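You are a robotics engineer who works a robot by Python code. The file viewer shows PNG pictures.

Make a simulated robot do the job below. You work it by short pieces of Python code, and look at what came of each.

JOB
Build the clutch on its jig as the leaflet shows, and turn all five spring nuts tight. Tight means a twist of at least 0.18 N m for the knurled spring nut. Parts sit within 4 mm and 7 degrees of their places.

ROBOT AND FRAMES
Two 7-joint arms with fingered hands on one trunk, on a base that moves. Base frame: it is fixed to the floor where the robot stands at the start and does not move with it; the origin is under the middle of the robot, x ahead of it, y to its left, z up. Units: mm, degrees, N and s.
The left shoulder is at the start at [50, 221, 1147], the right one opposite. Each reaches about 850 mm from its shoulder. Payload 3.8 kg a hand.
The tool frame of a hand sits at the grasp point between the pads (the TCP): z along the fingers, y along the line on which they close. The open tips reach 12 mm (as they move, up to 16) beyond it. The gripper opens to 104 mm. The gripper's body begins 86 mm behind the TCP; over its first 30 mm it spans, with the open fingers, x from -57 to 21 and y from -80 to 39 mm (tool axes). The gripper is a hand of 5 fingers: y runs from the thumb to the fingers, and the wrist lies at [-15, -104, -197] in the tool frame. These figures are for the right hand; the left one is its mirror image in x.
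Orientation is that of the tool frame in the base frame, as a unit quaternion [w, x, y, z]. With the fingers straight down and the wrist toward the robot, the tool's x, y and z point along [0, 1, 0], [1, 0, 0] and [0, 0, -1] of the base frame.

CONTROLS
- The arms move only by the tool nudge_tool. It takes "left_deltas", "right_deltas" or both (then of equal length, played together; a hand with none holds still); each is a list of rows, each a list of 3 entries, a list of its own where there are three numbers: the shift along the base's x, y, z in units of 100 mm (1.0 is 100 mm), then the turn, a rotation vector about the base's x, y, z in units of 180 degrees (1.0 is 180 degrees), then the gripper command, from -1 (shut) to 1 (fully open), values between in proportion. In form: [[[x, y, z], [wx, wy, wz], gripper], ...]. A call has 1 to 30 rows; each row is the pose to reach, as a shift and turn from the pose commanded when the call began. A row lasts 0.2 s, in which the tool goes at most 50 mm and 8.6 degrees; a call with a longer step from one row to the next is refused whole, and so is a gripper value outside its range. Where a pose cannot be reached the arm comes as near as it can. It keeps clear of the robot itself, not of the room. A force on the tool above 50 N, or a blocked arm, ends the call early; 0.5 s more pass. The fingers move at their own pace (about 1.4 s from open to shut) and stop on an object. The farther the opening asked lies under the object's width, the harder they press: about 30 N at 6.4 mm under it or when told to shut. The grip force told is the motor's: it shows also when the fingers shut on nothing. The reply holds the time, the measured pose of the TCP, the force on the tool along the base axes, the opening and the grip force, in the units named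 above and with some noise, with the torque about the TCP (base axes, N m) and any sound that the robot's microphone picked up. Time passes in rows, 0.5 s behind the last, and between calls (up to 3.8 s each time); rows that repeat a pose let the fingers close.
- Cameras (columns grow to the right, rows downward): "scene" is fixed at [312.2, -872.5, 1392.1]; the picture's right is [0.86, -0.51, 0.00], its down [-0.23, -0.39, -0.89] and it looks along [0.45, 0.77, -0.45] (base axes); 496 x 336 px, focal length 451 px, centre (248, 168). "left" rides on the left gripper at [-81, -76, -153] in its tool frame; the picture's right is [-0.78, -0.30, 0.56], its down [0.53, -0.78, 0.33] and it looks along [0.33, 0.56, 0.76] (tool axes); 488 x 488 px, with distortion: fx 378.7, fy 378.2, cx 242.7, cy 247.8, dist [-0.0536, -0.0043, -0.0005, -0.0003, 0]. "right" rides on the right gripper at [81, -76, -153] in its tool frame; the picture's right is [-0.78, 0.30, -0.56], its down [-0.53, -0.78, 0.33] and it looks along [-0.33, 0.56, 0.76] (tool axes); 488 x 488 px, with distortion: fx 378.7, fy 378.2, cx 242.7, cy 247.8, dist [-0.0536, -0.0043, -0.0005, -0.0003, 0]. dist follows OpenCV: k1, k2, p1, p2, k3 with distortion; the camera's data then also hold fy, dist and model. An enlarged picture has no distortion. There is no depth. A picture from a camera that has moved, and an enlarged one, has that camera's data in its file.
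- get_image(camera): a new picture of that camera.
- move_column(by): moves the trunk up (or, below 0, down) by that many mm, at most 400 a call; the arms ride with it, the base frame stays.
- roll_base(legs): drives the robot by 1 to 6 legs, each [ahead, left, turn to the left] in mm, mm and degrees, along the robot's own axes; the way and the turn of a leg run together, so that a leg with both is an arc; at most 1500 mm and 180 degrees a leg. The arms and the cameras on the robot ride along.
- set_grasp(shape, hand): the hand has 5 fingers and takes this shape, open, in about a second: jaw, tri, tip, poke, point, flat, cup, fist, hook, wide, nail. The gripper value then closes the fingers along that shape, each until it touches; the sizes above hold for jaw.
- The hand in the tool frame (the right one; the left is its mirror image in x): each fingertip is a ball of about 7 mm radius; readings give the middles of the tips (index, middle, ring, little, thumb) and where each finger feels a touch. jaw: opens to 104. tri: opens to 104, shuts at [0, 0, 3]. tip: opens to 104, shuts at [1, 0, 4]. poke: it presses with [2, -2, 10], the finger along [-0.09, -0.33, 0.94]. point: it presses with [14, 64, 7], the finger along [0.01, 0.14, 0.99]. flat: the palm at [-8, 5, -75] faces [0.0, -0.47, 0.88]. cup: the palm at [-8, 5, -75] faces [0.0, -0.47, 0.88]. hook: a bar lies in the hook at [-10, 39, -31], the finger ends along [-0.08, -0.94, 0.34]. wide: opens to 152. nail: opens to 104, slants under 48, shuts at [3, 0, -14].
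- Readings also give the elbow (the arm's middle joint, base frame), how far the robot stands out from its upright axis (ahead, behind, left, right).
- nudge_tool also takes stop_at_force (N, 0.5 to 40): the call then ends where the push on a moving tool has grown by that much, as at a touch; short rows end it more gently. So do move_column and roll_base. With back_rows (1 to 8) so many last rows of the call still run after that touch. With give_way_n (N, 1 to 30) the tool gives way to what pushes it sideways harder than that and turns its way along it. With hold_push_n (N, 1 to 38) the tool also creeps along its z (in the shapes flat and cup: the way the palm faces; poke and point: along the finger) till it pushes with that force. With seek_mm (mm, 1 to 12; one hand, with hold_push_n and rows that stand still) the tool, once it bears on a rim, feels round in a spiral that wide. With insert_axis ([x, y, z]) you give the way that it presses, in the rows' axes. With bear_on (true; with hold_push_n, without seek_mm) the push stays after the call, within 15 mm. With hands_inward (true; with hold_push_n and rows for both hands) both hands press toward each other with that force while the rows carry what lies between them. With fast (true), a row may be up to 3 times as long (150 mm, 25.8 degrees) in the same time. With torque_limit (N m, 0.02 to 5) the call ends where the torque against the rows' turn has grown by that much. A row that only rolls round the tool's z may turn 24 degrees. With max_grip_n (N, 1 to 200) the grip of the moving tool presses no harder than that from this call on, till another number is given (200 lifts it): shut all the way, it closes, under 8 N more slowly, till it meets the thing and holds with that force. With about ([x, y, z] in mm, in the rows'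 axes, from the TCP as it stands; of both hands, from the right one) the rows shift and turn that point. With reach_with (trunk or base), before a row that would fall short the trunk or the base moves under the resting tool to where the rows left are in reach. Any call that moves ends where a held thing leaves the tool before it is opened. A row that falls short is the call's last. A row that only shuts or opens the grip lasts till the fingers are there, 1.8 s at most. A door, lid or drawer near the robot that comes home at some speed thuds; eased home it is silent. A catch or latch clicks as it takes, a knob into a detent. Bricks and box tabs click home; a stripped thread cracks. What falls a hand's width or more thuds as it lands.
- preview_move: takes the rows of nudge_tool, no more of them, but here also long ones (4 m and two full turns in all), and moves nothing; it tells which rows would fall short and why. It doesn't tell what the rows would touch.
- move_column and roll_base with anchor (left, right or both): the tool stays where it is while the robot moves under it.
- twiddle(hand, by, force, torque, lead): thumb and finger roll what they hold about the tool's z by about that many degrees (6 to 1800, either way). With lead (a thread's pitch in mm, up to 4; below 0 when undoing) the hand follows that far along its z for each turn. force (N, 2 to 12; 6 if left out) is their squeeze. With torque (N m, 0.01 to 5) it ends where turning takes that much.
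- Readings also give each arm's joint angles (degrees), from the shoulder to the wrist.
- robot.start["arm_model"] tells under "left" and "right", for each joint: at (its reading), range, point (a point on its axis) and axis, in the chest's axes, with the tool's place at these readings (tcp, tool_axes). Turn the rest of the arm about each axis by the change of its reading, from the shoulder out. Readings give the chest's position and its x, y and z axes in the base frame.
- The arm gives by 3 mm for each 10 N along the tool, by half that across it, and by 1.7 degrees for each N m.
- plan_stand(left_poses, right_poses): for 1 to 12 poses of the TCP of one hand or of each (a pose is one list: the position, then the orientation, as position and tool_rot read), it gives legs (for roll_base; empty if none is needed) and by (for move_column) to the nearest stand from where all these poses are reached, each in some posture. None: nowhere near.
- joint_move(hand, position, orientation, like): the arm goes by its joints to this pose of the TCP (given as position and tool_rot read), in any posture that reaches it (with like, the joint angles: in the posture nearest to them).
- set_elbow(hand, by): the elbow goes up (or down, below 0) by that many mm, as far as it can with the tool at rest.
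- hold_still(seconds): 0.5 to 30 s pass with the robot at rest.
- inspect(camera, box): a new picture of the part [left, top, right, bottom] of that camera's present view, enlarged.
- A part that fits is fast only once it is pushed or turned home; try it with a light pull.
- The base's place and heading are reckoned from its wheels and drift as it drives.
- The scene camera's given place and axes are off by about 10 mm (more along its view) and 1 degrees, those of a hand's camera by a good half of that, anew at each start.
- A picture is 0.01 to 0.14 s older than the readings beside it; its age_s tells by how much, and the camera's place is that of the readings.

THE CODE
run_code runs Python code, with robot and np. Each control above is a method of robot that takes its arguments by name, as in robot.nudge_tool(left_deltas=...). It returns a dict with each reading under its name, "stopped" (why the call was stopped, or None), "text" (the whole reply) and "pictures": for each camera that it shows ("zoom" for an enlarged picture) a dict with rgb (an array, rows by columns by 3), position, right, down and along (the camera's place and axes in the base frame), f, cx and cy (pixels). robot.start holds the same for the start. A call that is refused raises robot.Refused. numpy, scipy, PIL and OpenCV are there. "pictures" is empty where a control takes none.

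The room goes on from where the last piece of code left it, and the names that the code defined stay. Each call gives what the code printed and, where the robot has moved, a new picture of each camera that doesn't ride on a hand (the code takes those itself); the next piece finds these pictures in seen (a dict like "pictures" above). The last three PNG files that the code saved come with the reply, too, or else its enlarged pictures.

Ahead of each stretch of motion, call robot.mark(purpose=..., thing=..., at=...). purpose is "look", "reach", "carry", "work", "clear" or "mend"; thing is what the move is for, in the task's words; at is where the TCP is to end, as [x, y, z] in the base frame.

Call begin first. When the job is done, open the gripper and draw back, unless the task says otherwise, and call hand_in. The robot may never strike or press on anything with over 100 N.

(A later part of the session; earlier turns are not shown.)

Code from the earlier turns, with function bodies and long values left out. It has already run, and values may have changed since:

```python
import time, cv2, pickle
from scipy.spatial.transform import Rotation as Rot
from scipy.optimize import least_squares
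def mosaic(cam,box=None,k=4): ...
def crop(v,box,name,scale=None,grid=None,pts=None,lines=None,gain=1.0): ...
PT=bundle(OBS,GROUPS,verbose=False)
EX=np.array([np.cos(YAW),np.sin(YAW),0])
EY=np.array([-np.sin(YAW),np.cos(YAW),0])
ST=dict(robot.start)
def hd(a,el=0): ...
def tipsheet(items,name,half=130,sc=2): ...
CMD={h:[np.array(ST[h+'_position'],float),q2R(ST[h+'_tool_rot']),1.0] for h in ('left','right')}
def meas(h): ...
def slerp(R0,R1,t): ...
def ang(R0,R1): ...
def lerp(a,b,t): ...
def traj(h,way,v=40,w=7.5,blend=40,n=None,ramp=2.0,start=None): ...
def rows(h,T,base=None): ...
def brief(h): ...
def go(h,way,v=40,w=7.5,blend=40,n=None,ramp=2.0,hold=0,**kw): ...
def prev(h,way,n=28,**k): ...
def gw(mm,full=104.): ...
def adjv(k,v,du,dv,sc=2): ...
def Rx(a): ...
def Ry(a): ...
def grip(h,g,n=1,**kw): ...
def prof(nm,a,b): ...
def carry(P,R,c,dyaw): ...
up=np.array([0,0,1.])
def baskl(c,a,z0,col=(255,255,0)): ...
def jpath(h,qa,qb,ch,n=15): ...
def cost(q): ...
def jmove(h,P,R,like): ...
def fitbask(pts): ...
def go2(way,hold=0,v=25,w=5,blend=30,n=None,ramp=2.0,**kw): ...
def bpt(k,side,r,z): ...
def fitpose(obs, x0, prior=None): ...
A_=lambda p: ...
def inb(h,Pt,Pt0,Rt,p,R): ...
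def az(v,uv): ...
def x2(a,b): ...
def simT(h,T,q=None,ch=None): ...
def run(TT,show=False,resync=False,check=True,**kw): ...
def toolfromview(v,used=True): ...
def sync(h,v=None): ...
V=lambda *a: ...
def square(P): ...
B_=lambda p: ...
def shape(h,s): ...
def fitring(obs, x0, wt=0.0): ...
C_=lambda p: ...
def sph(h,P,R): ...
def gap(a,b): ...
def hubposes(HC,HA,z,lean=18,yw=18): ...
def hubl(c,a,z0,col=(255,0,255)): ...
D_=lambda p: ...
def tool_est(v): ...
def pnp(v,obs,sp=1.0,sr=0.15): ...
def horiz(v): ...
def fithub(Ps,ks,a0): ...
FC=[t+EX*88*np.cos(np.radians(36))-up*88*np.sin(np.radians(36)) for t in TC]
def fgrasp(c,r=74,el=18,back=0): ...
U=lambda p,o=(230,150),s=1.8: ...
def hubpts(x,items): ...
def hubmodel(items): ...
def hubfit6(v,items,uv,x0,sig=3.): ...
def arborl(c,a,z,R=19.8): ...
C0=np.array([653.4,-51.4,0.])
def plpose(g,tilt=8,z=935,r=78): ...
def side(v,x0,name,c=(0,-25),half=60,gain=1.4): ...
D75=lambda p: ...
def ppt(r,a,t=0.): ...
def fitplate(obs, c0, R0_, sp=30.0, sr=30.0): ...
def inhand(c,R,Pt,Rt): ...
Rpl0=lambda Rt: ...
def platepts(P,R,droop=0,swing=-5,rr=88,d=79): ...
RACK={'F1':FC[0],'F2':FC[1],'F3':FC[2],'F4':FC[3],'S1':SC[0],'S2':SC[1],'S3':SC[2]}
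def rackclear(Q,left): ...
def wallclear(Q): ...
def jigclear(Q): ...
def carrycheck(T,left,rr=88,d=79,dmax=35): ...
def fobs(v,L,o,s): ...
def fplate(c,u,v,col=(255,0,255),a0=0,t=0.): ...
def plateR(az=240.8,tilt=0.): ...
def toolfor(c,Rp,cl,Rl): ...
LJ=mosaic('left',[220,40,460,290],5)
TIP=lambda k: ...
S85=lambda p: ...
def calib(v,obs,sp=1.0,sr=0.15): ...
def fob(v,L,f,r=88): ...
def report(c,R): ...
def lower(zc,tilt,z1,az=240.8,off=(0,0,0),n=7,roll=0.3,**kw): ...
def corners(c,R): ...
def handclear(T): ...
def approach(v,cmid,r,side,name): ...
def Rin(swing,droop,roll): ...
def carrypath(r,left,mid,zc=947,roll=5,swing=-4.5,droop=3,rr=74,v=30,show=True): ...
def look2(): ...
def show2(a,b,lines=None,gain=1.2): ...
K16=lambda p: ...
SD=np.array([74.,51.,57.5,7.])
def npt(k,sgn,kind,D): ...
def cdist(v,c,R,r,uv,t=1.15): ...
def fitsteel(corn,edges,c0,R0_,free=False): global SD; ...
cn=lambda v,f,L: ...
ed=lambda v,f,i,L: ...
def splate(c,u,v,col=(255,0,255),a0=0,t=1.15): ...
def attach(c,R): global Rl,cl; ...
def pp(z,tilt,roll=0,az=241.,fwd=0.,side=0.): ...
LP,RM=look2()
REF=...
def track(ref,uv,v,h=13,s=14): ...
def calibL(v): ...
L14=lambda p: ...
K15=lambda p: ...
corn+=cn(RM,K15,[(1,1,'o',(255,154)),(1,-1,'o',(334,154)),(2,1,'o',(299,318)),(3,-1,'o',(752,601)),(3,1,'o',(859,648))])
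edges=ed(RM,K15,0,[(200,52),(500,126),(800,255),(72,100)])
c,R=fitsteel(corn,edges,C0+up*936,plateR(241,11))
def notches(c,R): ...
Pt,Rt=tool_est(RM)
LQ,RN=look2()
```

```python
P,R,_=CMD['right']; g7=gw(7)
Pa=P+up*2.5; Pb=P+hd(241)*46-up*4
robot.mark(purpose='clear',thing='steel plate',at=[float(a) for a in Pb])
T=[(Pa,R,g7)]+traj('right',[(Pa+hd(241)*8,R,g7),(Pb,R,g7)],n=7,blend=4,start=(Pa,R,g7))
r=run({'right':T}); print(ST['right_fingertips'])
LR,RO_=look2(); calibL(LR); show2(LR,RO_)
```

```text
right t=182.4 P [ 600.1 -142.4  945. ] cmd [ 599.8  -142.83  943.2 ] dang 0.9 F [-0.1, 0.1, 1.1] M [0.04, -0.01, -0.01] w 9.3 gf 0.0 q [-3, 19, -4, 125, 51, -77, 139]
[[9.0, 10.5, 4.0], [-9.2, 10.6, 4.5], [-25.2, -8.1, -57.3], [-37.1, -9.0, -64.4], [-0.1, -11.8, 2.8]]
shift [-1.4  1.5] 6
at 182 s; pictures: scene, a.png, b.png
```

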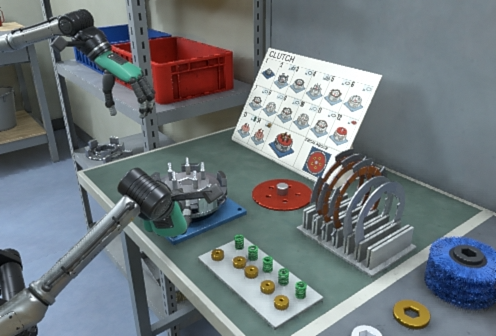

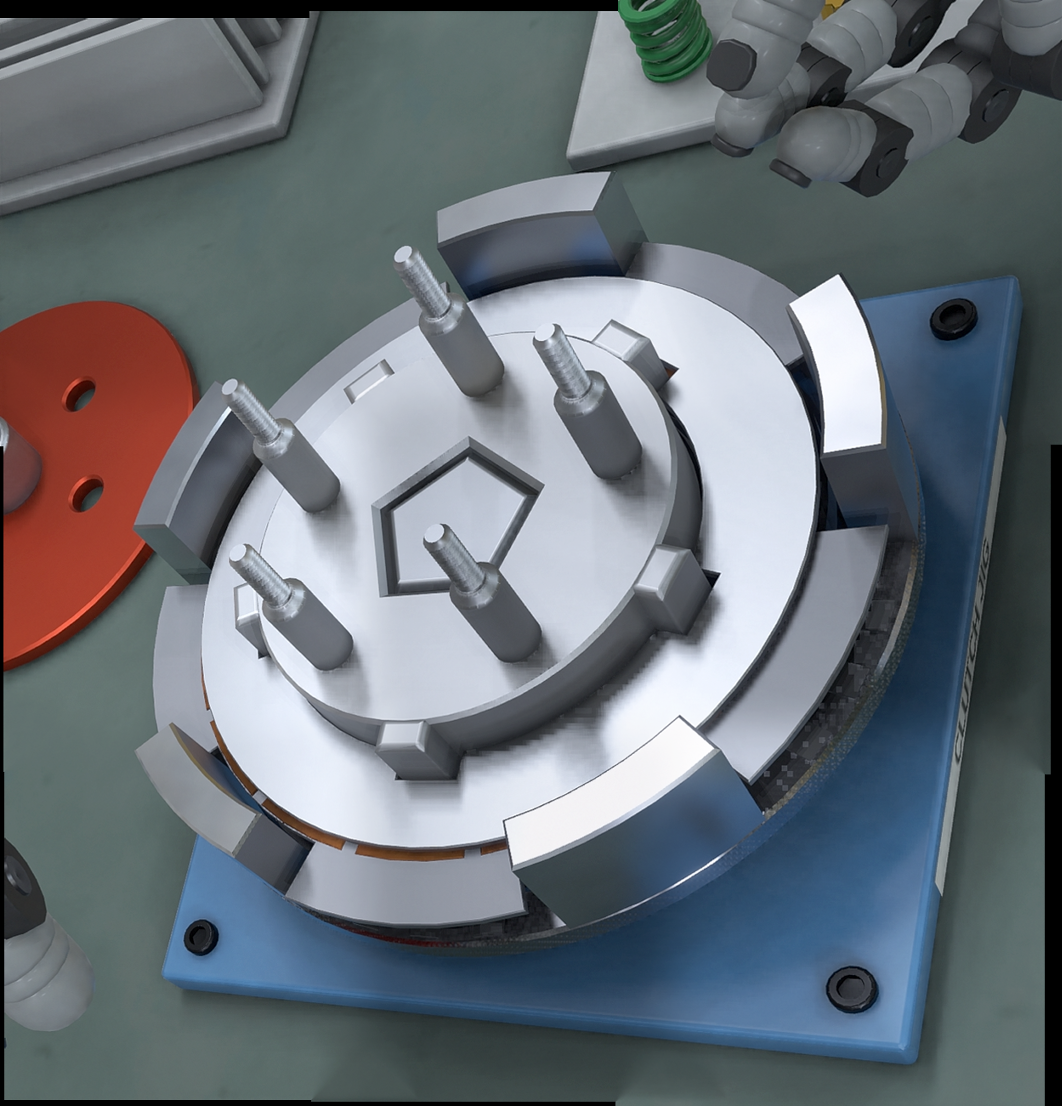

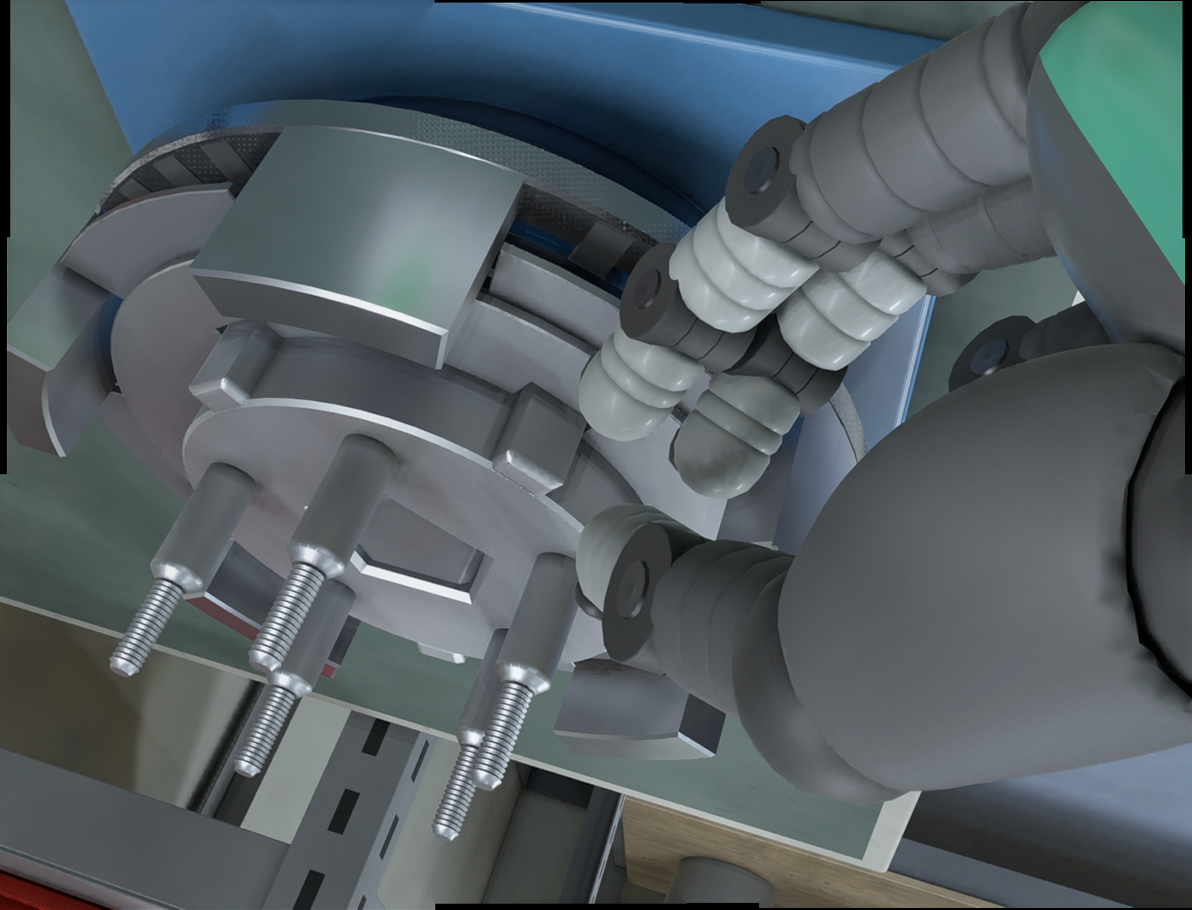

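```python
calib(RO_,[(TIP(k),S85(p)) for k,p in [(4,(122,671)),(3,(263,667)),(0,(246,772)),(2,(486,784)),(1,(445,835))]])
corn=cn(LR,S85,[(4,1,'o',(720,570)),(3,-1,'o',(394,780)),(3,1,'o',(458,780)),(0,-1,'o',(679,369)),(2,1,'o',(259,657))])
edges=ed(LR,S85,0,[(600,276),(816,490),(430,849),(202,650),(740,683)])+ed(RO_,S85,0,[(112,350),(540,328)])
c,R=fitsteel(corn,edges,C0+up*909,plateR(241,0)); report(c,R)
def tofront(c,r,g,back=24,show=False):
    Ps,Rs=fgrasp(c,r,back=back); P,R,_=CMD['right']
    m=(P+Ps)/2; m=np.array([min(m[0],Ps[0]-90)-10,m[1]-18,982])
    T=traj('right',[(m,slerp(R,Rs,0.62),g),(Ps-EX*22+up*4,Rs,None),(Ps,Rs,None)],v=36,w=7.8,blend=[60,15])
    tips=np.array([p+r_@t for p,r_,_ in T for t in ([0,0,12],[16,22,0],[-16,22,0],[0,-30,-15],[24,40,-30],[-45,40,-40])])
    print(len(T),simT('right',T)[:3],min(handclear(T)),'jig %.0f'%jigclear(tips))
    if show: print(np.array([t[0] for t in T]).round())
    return T
T=tofront(FC[1],79,gw(10),show=True)
```

```text
cam [ 1.81 -0.82 -2.3  -0.01  0.13 -0.05] [0.04 0.19 0.05 0.08 0.19]
res [0.7 0.4 0.3 0.1 0.4] [-0.  -0.2  0.3 -0.1  0.4 -0.1  0. ]
centre-C0 [ -0.19  -0.51 908.56] az 241.20 tilt 0.1 roll 0.1
15 (np.float64(0.0031175007427727895), np.float64(15.606117107610771), np.float64(8.671535342476098)) 903 jig 16
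[[ 603. -146.  944.]
 [ 611. -155.  948.]
 [ 622. -167.  953.]
 [ 634. -179.  958.]
 [ 645. -190.  963.]
 [ 656. -202.  968.]
 [ 667. -214.  973.]
 [ 680. -226.  978.]
 [ 694. -238.  980.]
 [ 710. -250.  981.]
 [ 728. -263.  981.]
 [ 746. -275.  980.]
 [ 764. -287.  980.]
 [ 785. -291.  977.]
 [ 793. -290.  975.]]
at 182 s; pictures: none, as the robot has not moved
```

```python
robot.mark(purpose='reach',thing='friction plate',at=[float(a) for a in fgrasp(FC[1],79)[0]])
r=run({'right':T+[T[-1]]}); print(ST['right_fingertips'])
RP=mosaic('right',[40,120,380,460],4)
L=[]
for c_ in FC[1:]: L+=fplate(c_,up,-EX)
crop(RP,[0,0,RP.img.shape[1],RP.img.shape[0]],'a.png',0.75,gain=1.2,lines=L)
crop(RP,[0,0,RP.img.shape[1],RP.img.shape[0]],'b.png',0.75,gain=1.2)
```

```text
right t=186.1 P [ 793.1 -290.9  976.2] cmd [ 793.3  -290.27  975.44] dang 0.8 F [-0.7, -0.6, 0.0] M [-0.01, 0.02, 0.01] w 11.2 gf 0.0 q [25, 25, -33, 96, -38, -69, 151]
[[8.8, 11.3, 3.5], [-8.7, 12.7, 4.0], [-25.2, -6.5, -55.8], [-36.1, -9.4, -62.2], [-0.1, -11.8, 2.8]]
at 186 s; pictures: scene, a.png, b.png
```

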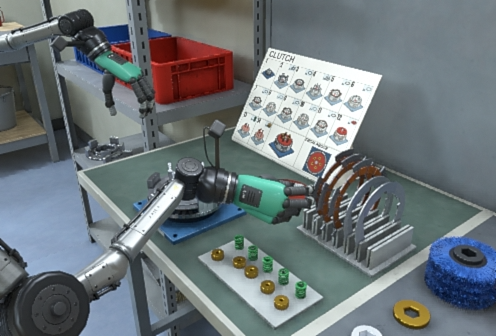

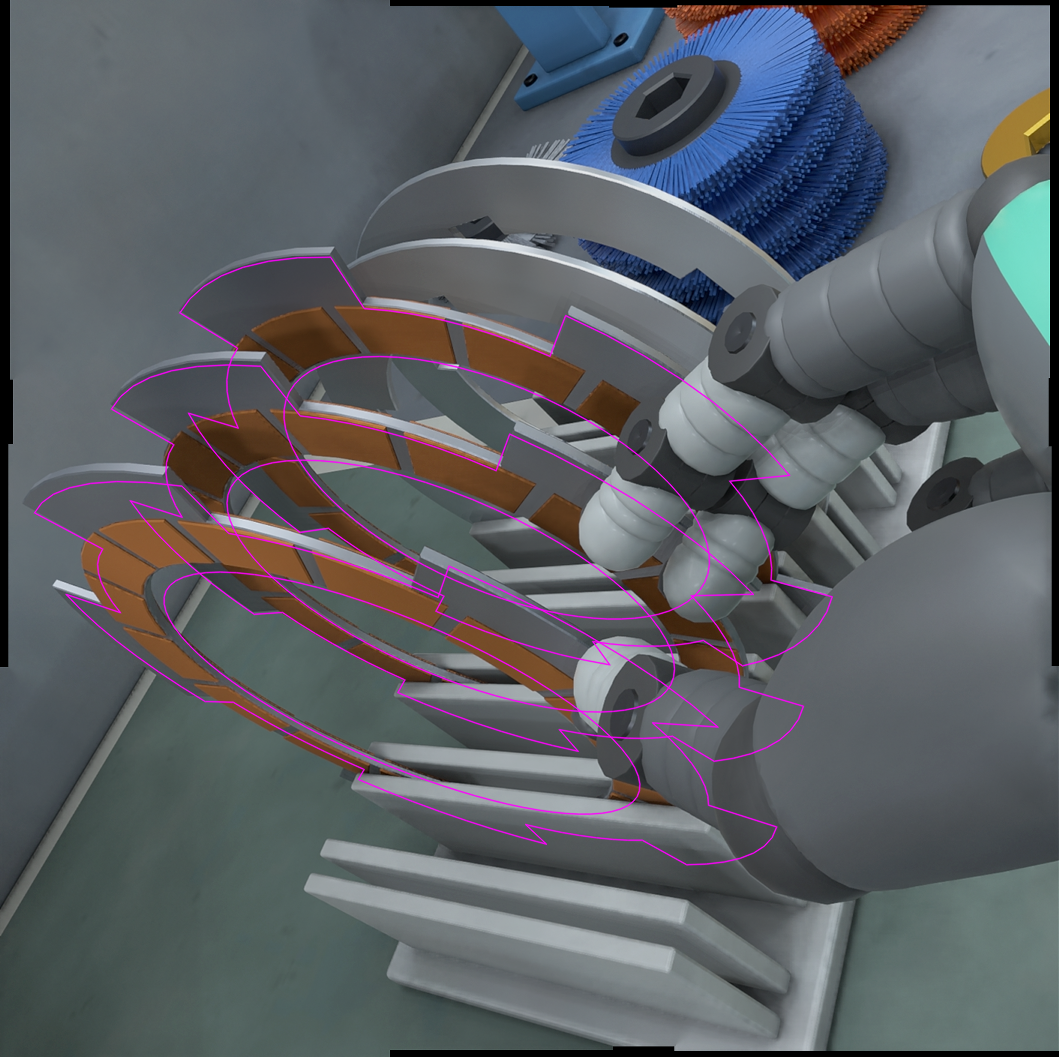

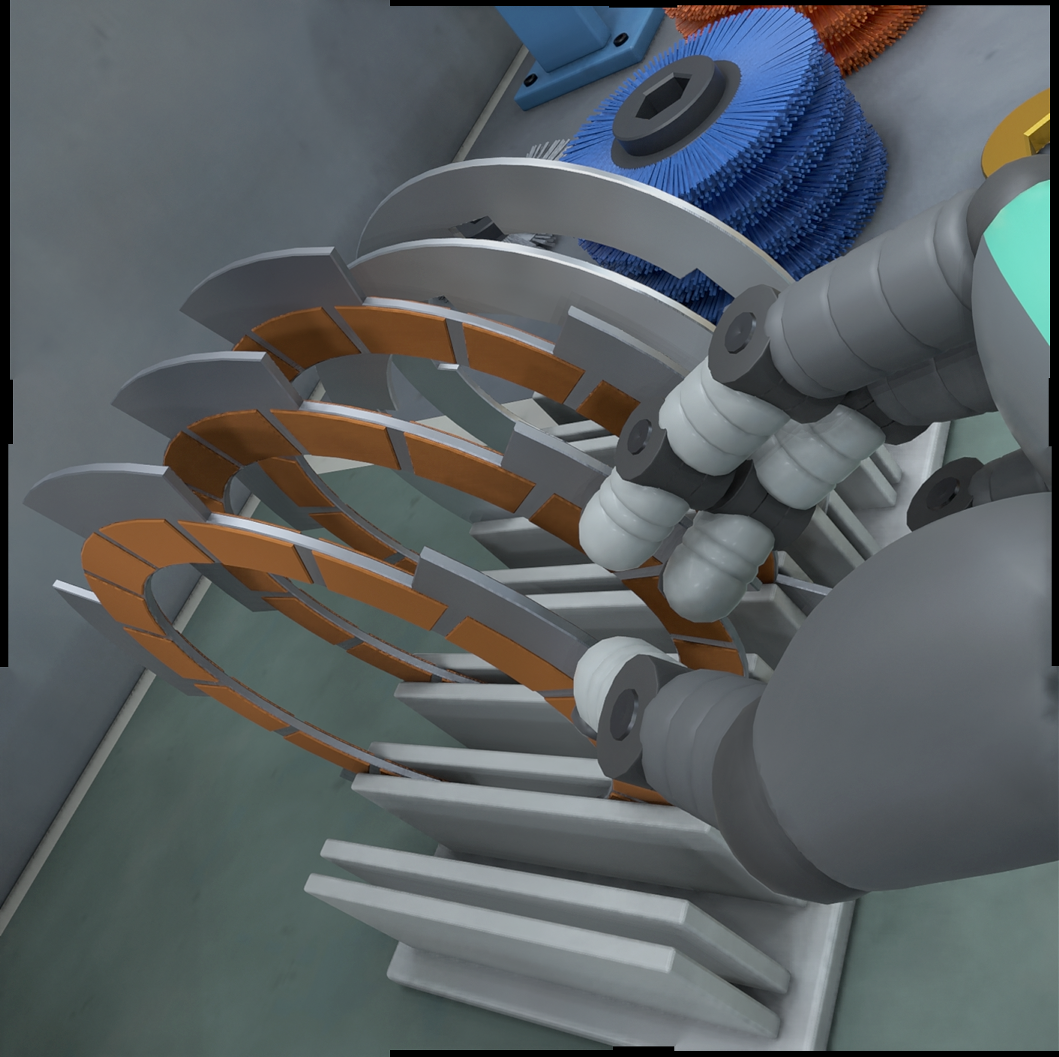

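```python
_,Rf=fgrasp(FC[0]); Rrack=Rpl0(Rf)
def rackfit(v,L,c0,f=D75):
    obs=fob(v,L,f)
    RR=lambda x:Rot.from_rotvec(np.radians(x[3:])).as_matrix()@Rrack
    def g(x):
        c=c0+EX*x[0]+EY*x[1]+up*x[2]
        return np.concatenate([(v.proj(c+RR(x)@m)-uv)*np.linalg.norm(c+RR(x)@m-v.pos0)/v.f/0.3 for _,m,uv in obs]+[x[:3]/[10,2,1.5],x[3:]/0.7])
    s=least_squares(g,np.zeros(6)); x=s.x; c=c0+EX*x[0]+EY*x[1]+up*x[2]; R=RR(x)
    p=c+R@[79,0,0]; ce=p-Rrack@[79,0,0]
    print('d',x.round(1),'res %.2f'%(np.abs(s.fun[:-6]).max()*0.3),'at the pinch',np.round([(ce-c0)@EX,(ce-c0)@EY,(ce-c0)[2]],1)); return ce
c2=rackfit(RP,[(0,1,(420,557)),(1,-1,(162,473)),(1,1,(24,502)),(2,-1,(53,586))],FC[1])
c3=rackfit(RP,[(0,1,(514,430)),(1,-1,(261,359)),(1,1,(112,404))],FC[2])
c4=rackfit(RP,[(0,1,(568,313)),(1,-1,(330,253)),(1,1,(181,309))],FC[3])
```

```text
d [ 7.  -1.7  1.1  1.4  0.2 -0.1] res 0.38 at the pinch [ 7.  -2.1  1.1]
d [-3.2 -0.4  1.4  0.3  0.2 -0.2] res 0.19 at the pinch [-3.1 -0.3  1.7]
d [-2.3 -0.6  0.9  0.1  0.2 -0.4] res 0.19 at the pinch [-2.2 -0.1  1.2]
at 186 s; pictures: none, as the robot has not moved
```

```python
RACK['F2']=c2; RACK['F3']=c3; RACK['F4']=c4
def approach(v,cmid,r,side,via=None):
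    Pt,Rt=tool_est(v); Pc,Rc,g=CMD['right']; print('view - cmd',(Pt-Pc).round(1),'ang',round(ang(Rt,Rc),2))
    G,RG_=fgrasp(cmid,r); G=G-(Pt-Pc); Rn=RG_@Rt.T@Rc
    y=RG_[:,1]; z=RG_[:,2]
    robot.mark(purpose='reach',thing=THING,at=[float(a) for a in G])
    if via: r_=go('right',[(G-y*side-z*via,Rn,None),(G-y*side,Rn,None)],v=9,blend=4,stop_at_force=4)
    else: r_=go('right',[(G-y*side-z*19,Rn,None),(G-y*side,Rn,None)],n=5,blend=2,stop_at_force=4)
    if r_['stopped']: return None
    r_=run({'right':[(G,Rn,-1)]*3}); print(ST['right_fingertips'])
    return G,Rn
THING='friction plate'
res=approach(RP,c3,77,1.0,via=27)
RQ=mosaic('right',[0,100,400,488],3)
crop(RQ,[0,0,RQ.img.shape[1],RQ.img.shape[0]],'a.png',0.8,gain=1.2)
```

```text
view - cmd [ 2.8 -0.4  1.6] ang 0.68
  > right_touch: [-, [-8.5, 30.4, 2.6], -, -, -]
right t=188.9 P [ 815.4 -313.6  969.6] cmd [ 816.4  -314.11  966.86] dang 1.1 F [-0.1, -0.8, 0.7] M [0.01, -0.02, -0.05] w 11.3 gf 0.1 q [28, 25, -32, 91, -37, -65, 153]
  > right_mean force: [-0.13, -0.21, 0.55]
  > right_touch: [[8.2, 2.0, 4.4], [-7.1, 1.7, 3.1], -, -, [0.3, -1.6, 1.6]]
right t=189.9 P [ 817.7 -314.7  968.7] cmd [ 816.52 -315.11  966.86] dang 1.0 F [0.8, 1.1, 0.7] M [-0.04, -0.02, 0.0] w 1.0 gf 30.1 q [28, 25, -32, 90, -37, -65, 153]
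[[8.5, 5.4, 4.3], [-8.5, 5.2, 2.8], [-24.8, -6.9, -58.7], [-36.4, -7.9, -63.9], [0.4, -7.5, 1.8]]
at 190 s; pictures: scene, a.png
```

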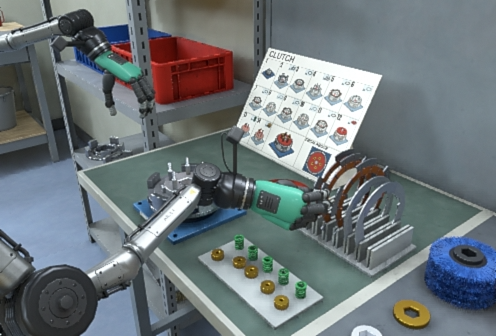

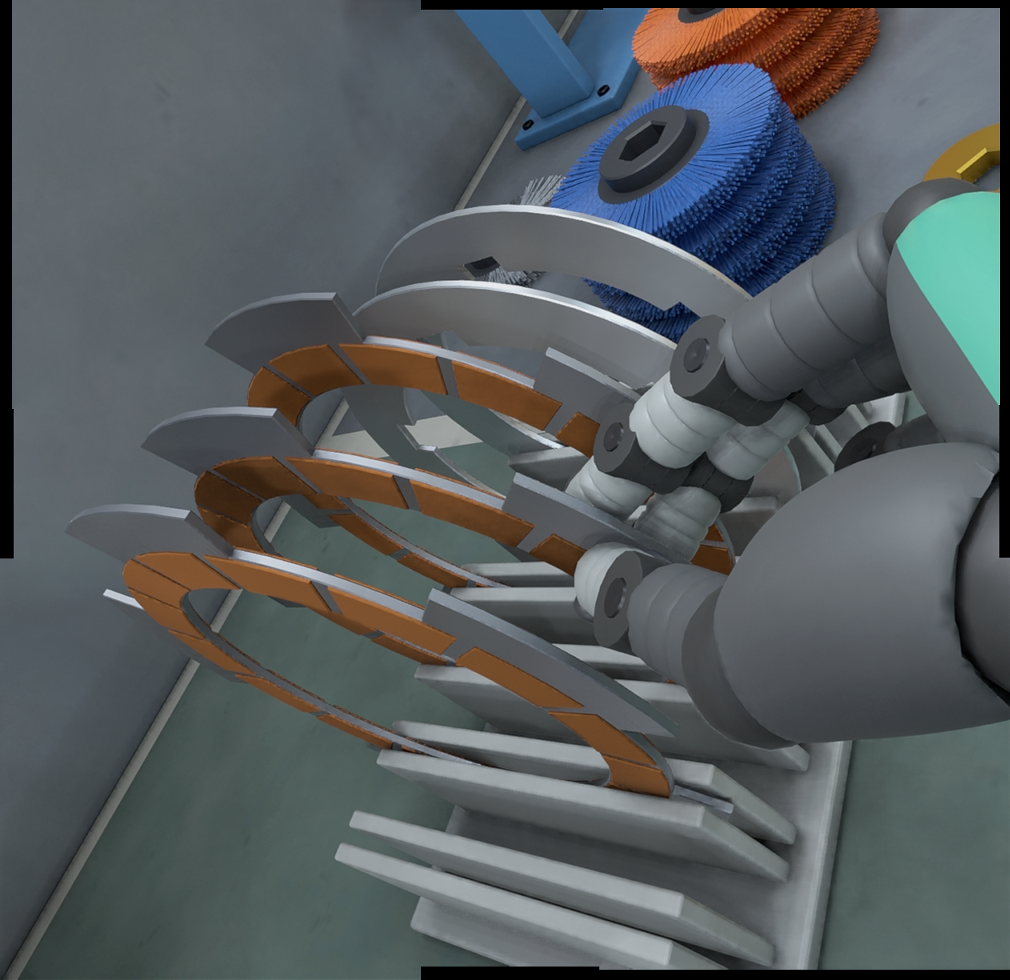

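```python
sync('right',RQ)
T,cl0,Rl0=carrypath(76,['F2','F4','S1','S2'],[(up*60-EX*25,0),(up*105-EX*150,0.02)],zc=948,roll=4,rr=88)
```

```text
sync right [[1.18 0.41 1.84]
 [1.71 2.52 2.44]]
[[ 815 -314  976   24    0  213]
 [ 807 -315  996   25    0  211]
 [ 795 -316 1021   25    2  210]
 [ 771 -319 1037   24   18  205]
 [ 744 -323 1047   23   28  199]
 [ 718 -326 1056   22   42  195]
 [ 691 -328 1066   19   61  190]
 [ 668 -320 1070   14   75  166]
 [ 664 -307 1068   28   75  136]
 [ 661 -293 1064   47   78  106]
 [ 658 -280 1061   64   90   77]
 [ 655 -266 1058   79  107   51]
 [ 653 -253 1054   92  125   34]
 [ 650 -240 1051  103  141   30]
 [ 647 -226 1048  113  154   15]
 [ 644 -213 1044  124  162    6]
 [ 641 -198 1040  135  168   16]
 [ 633 -174 1033  156  176   22]
 [ 624 -148 1023  179  188   25]
 [ 616 -125 1009  200  199   43]
 [ 614 -120  982  202  190   29]
 [ 614 -120  960  200  182    7]
 [ 614 -120  953  200  180    0]]
23 (np.float64(0.005669788412191532), np.float64(6.363713633673939), np.float64(7.045502105712927))
at 190 s; pictures: none, as the robot has not moved
```

```python
def carrypath(r,left,mid,zc=947,roll=5,swing=-4.5,droop=3,rr=74,v=30,show=True,pre=([28,-72,38],0.92),tilt=3):
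    Rl0=Rin(swing,droop,roll); cl0=np.array([0,0.8,3.3])-Rl0[:,0]*r
    P,R,_=CMD['right']
    Ph,Rh=toolfor(C0+up*1010,plateR(240.8,tilt),cl0,Rl0); Pl=Ph+up*(zc-1010)
    way=[(P+m,slerp(R,Rh,f),None) for m,f in mid]+[(Ph+pre[0],slerp(R,Rh,pre[1]),None),(Ph,Rh,None),(Pl,Rh,None)]
    T=traj('right',way,v=v,w=7.8,blend=[20]+[40]*(len(mid)-1)+[35,22]); out=[]
    for P_,R_,g in T:
        k=max(0,-R_[2,1]); Q=np.vstack([platepts(P_,R_,dr*k,rr=rr,d=r) for dr in (0,droop+5)])
        out.append([*P_,rackclear(Q,left),wallclear(Q),jigclear(Q)])
    out=np.array(out)
    if show: print(out.round().astype(int))
    s=simT('right',T)[:3]; print(len(T),s,'rack',out[:,3].min().round(),'jig',out[:-3,5].min().round())
    return T,out,s
T,out,s=carrypath(76,['F2','F4','S1','S2'],[(up*60-EX*25,0),(up*108-EX*148,0.02)],zc=948,roll=4,rr=88,show=False)
if out[:,3].min()>12 and out[:-3,5].min()>12 and s[1]>3:
    robot.mark(purpose='carry',thing='friction plate',at=[float(a) for a in T[-1][0]-up*18])
    r=run({'right':T+[T[-1]]}); print(ST['right_fingertips'])
    LS,RR_=look2(); calibL(LS); show2(LS,RR_)
```

```text
23 (np.float64(0.005665597164389956), np.float64(6.6550778667136115), np.float64(7.316900630655084)) rack 16.0 jig 20.0
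  > right_touch: [[9.0, 2.6, 4.4], [-8.1, 1.6, 4.5], -, -, [-0.5, -1.8, 2.1]]
right t=194.9 P [ 615.  -121.8  953.3] cmd [ 614.49 -120.36  952.77] dang 0.3 F [-0.1, -0.4, -0.5] M [-0.08, 0.05, -0.03] w 0.0 gf 30.6 q [-4, 12, -5, 124, 46, -73, 136]
[[9.4, 5.2, 4.5], [-8.5, 5.2, 2.8], [-25.7, -3.4, -66.1], [-37.4, -5.1, -71.7], [0.1, -6.2, 1.6]]
shift [-0.9  2.1] 6
at 195 s; pictures: scene, a.png, b.png
```

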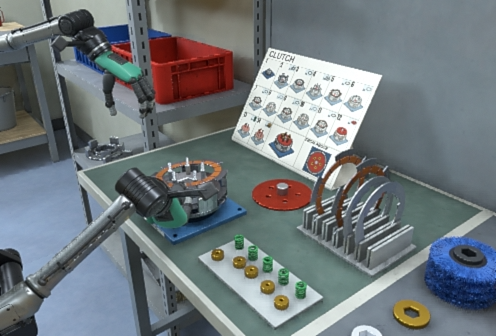

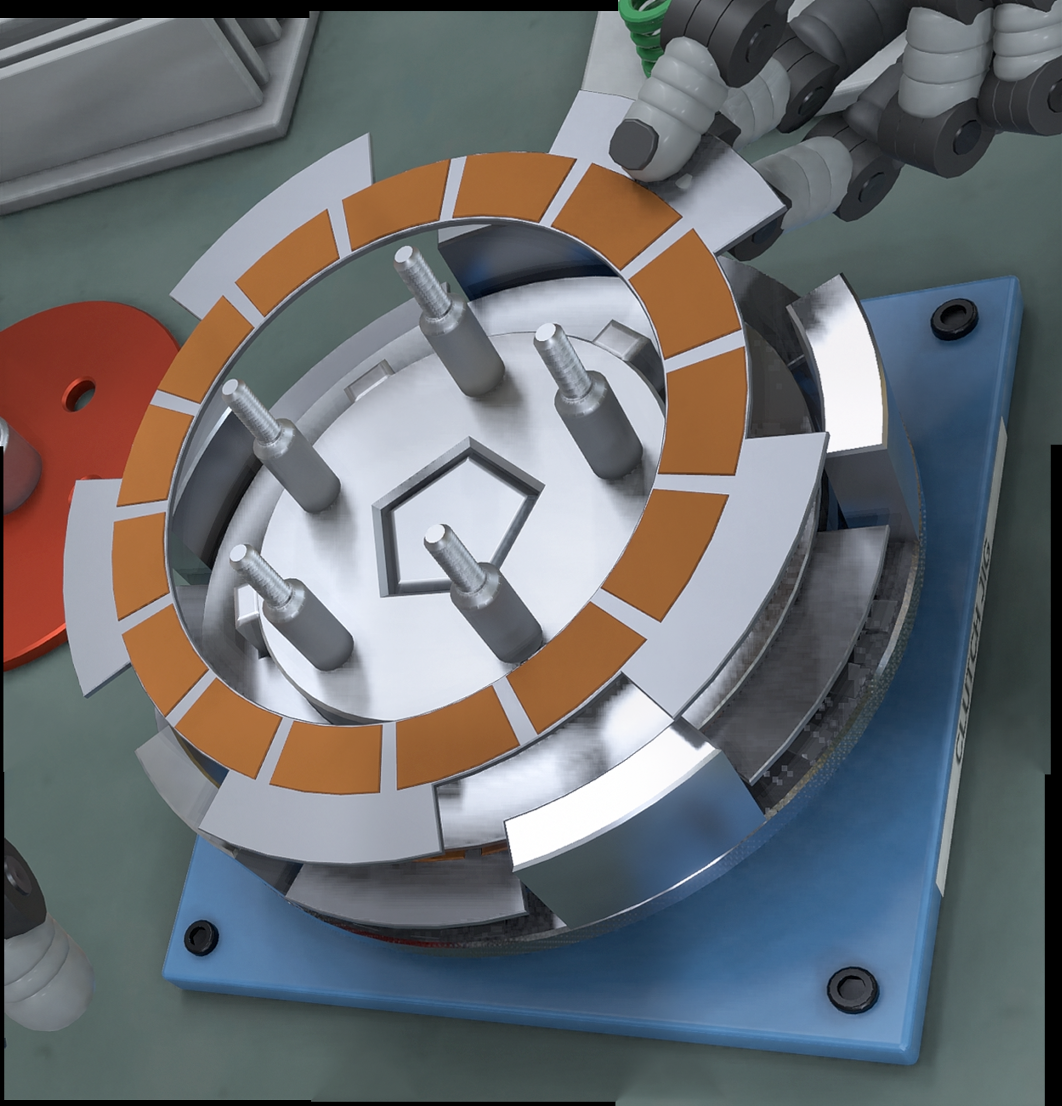

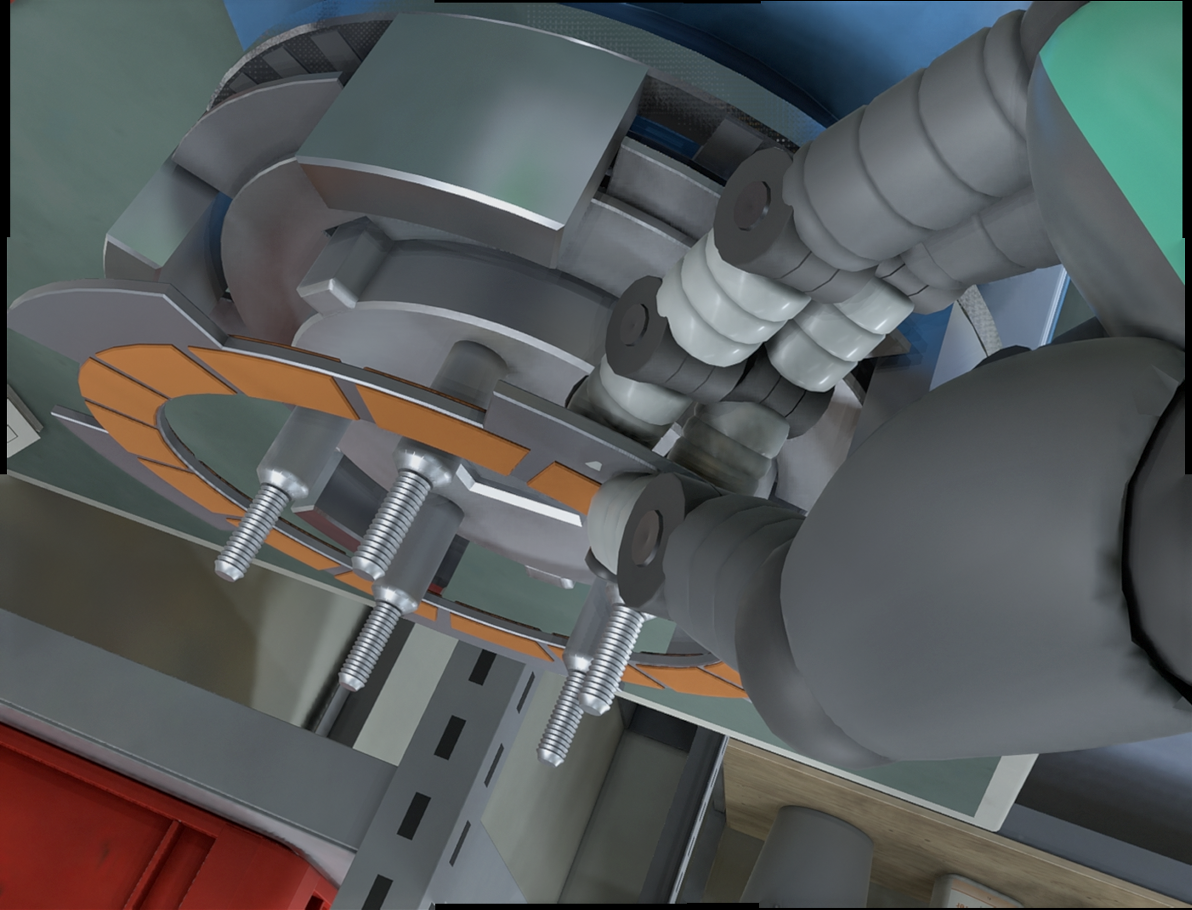

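```python
calib(RR_,[(TIP(k),S85(p)) for k,p in [(4,(227,575)),(3,(365,573)),(0,(349,686)),(2,(595,709)),(1,(550,761))]])
obs=fob(LS,[(0,1,(579,91)),(0,-1,(785,207)),(4,1,(826,432)),(4,-1,(671,715)),(3,1,(439,849)),(3,-1,(198,827)),(2,1,(83,694)),(2,-1,(76,480)),(1,1,(170,294)),(1,-1,(369,133))],S85)+fob(RR_,[(0,1,(493,390)),(1,-1,(163,294)),(2,-1,(51,413))],S85)
c,R,e=fitplate(obs,C0+up*948,plateR(241,3)); print(e.round(1)); report(c,R); inhand(c,R,*tool_est(RR_)); corners(c,R)
```

```text
cam [ 1.91  0.05 -1.73 -0.08  0.14 -0.05] [0.13 0.15 0.24 0.29 0.2 ]
[0.2 0.5 0.2 0.3 0.4 0.4 0.3 0.5 0.3 0.  0.2 0.4 0.1]
centre-C0 [  5.16  -0.87 943.2 ] az 237.79 tilt 4.6 roll 5.9
centre in tool [-3.4  7.6 81.3] swing -1.7 droop 4.3 roll -1.6 pinch in plate [78.4  1.1  1.7]
0  az 221.0 z 946.9 | az 260.7 z 952.9 | inner r 55.5 z 947.8
1  az 293.4 z 954.7 | az 330.9 z 952.0 | inner r 61.2 z 950.2
2  az 2.0 z 946.6 | az 38.8 z 939.0 | inner r 62.0 z 942.9
3  az 70.9 z 933.9 | az 110.6 z 931.8 | inner r 56.1 z 936.0
4  az 145.3 z 934.0 | az 186.6 z 940.3 | inner r 52.1 z 939.0
at 195 s; pictures: none, as the robot has not moved
```

```python
attach(c,R)
r=go('right',[pp(941.5,5.5,0.5,az=240.7,fwd=0.2),pp(922.2,7.6,0,az=240.7,fwd=0.2)],v=10,w=3,n=8,blend=2,stop_at_force=4); print(ST['right_fingertips'])
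LT,RS=look2(); calibL(LT); show2(LT,RS)
```

```text
> right_touch: [[8.4, 0.7, 4.2], [-8.1, 1.8, 4.1], -, -, [-0.1, -2.0, 1.3]]
  > stopped in row 8 (right hand): the force on the tool changed by as much as was asked; the commanded pose now lies on the row's line, as far along as the tool got
STOPPED: stopped in row 8 (right hand): the force on the tool changed by as much as was asked; the commanded pose now lies on the row's line, as far along as the tool got
right t=197.3 P [ 612.3 -123.7  936. ] cmd [ 612.3 -123.7  936. ] dang 0.0 F [0.2, -0.3, 2.0] M [-0.08, 0.04, -0.01] w 0.0 gf 30.1 q [-1, 13, -4, 120, 50, -78, 137]
[[9.7, 4.5, 3.5], [-7.5, 4.6, 3.1], [-25.7, -3.4, -66.1], [-37.4, -5.1, -71.7], [0.0, -6.9, 1.6]]
shift [-3.   3.3] 8
at 197 s; pictures: scene, a.png, b.png
```

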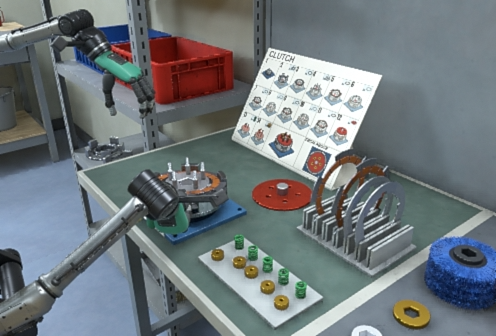

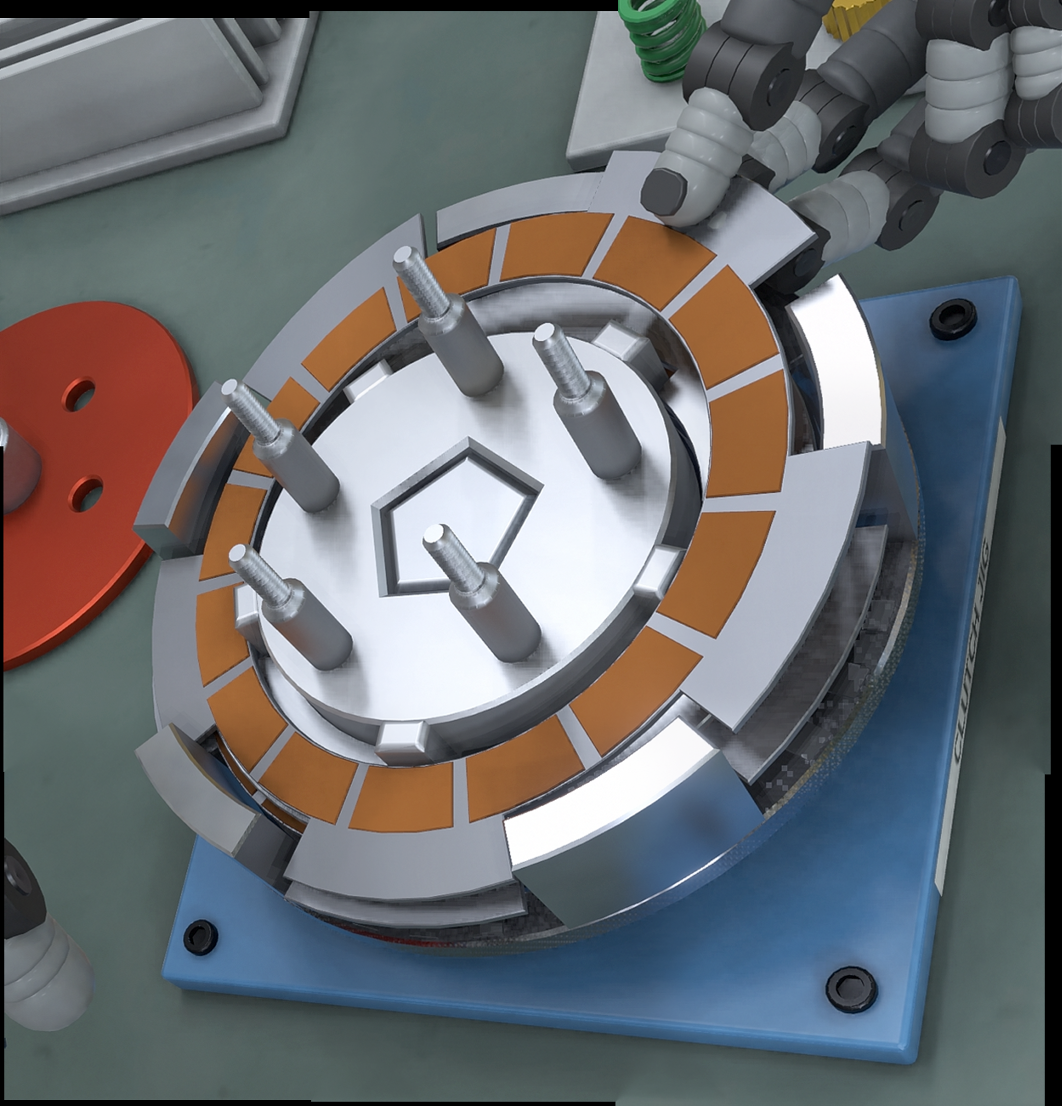

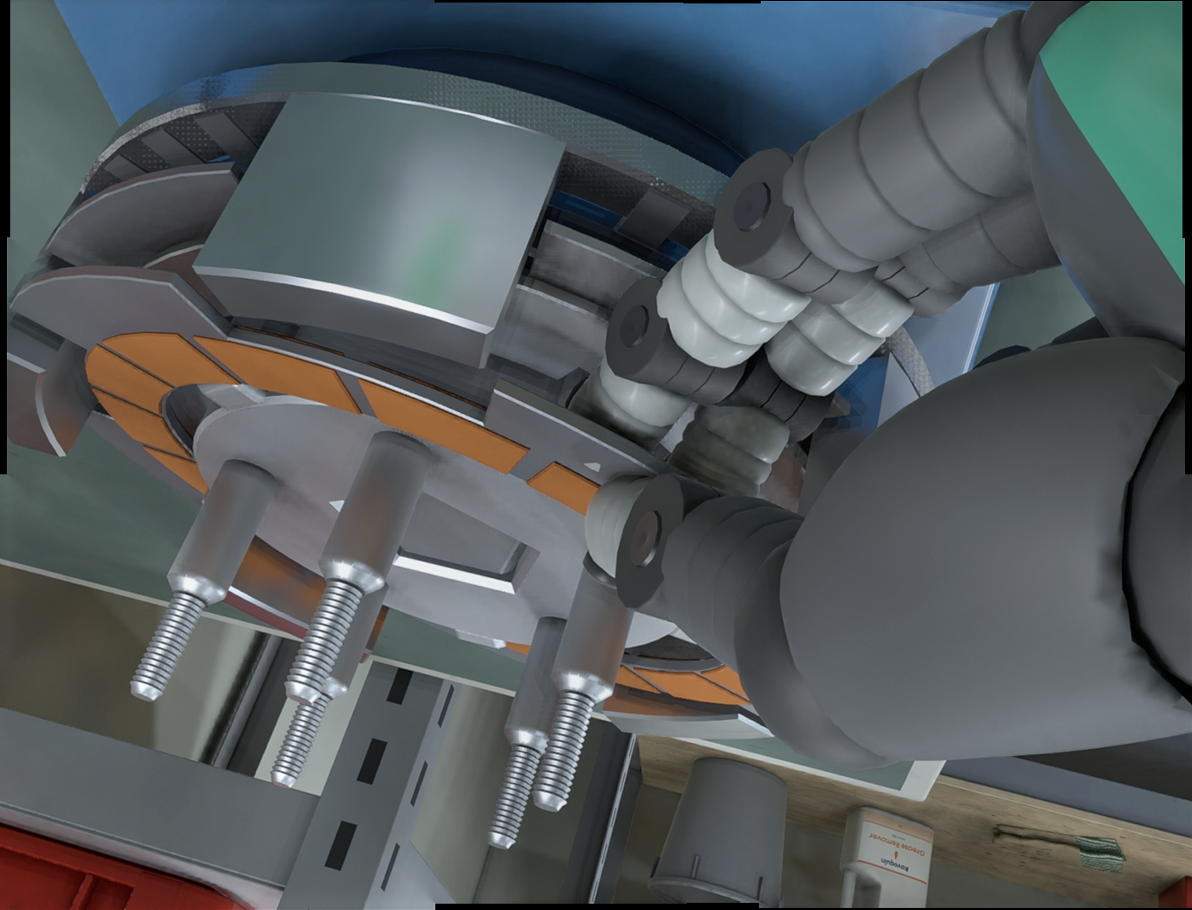

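```python
def release(thing,dist=38,rise=3.5):
    P,R,_=CMD['right']; g7=gw(7)
    Pa=P+up*rise; Pb=P+hd(241)*dist+up*(rise-2)
    robot.mark(purpose='clear',thing=thing,at=[float(a) for a in Pb])
    T=[(Pa,R,g7)]+traj('right',[(Pb,R,g7)],n=6,start=(Pa,R,g7))
    return run({'right':T})
r=release('friction plate')
LU,RT=look2(); calibL(LU); show2(LU,RT)
```

```text
right t=199.1 P [ 595.6 -154.8  938.3] cmd [ 593.88 -156.94  937.5 ] dang 0.2 F [-0.5, 0.2, 0.0] M [0.02, 0.03, -0.02] w 6.5 gf 0.0 q [-5, 16, 1, 123, 55, -80, 135]
shift [-2.2  3.1] 8
at 199 s; pictures: scene, a.png, b.png
```

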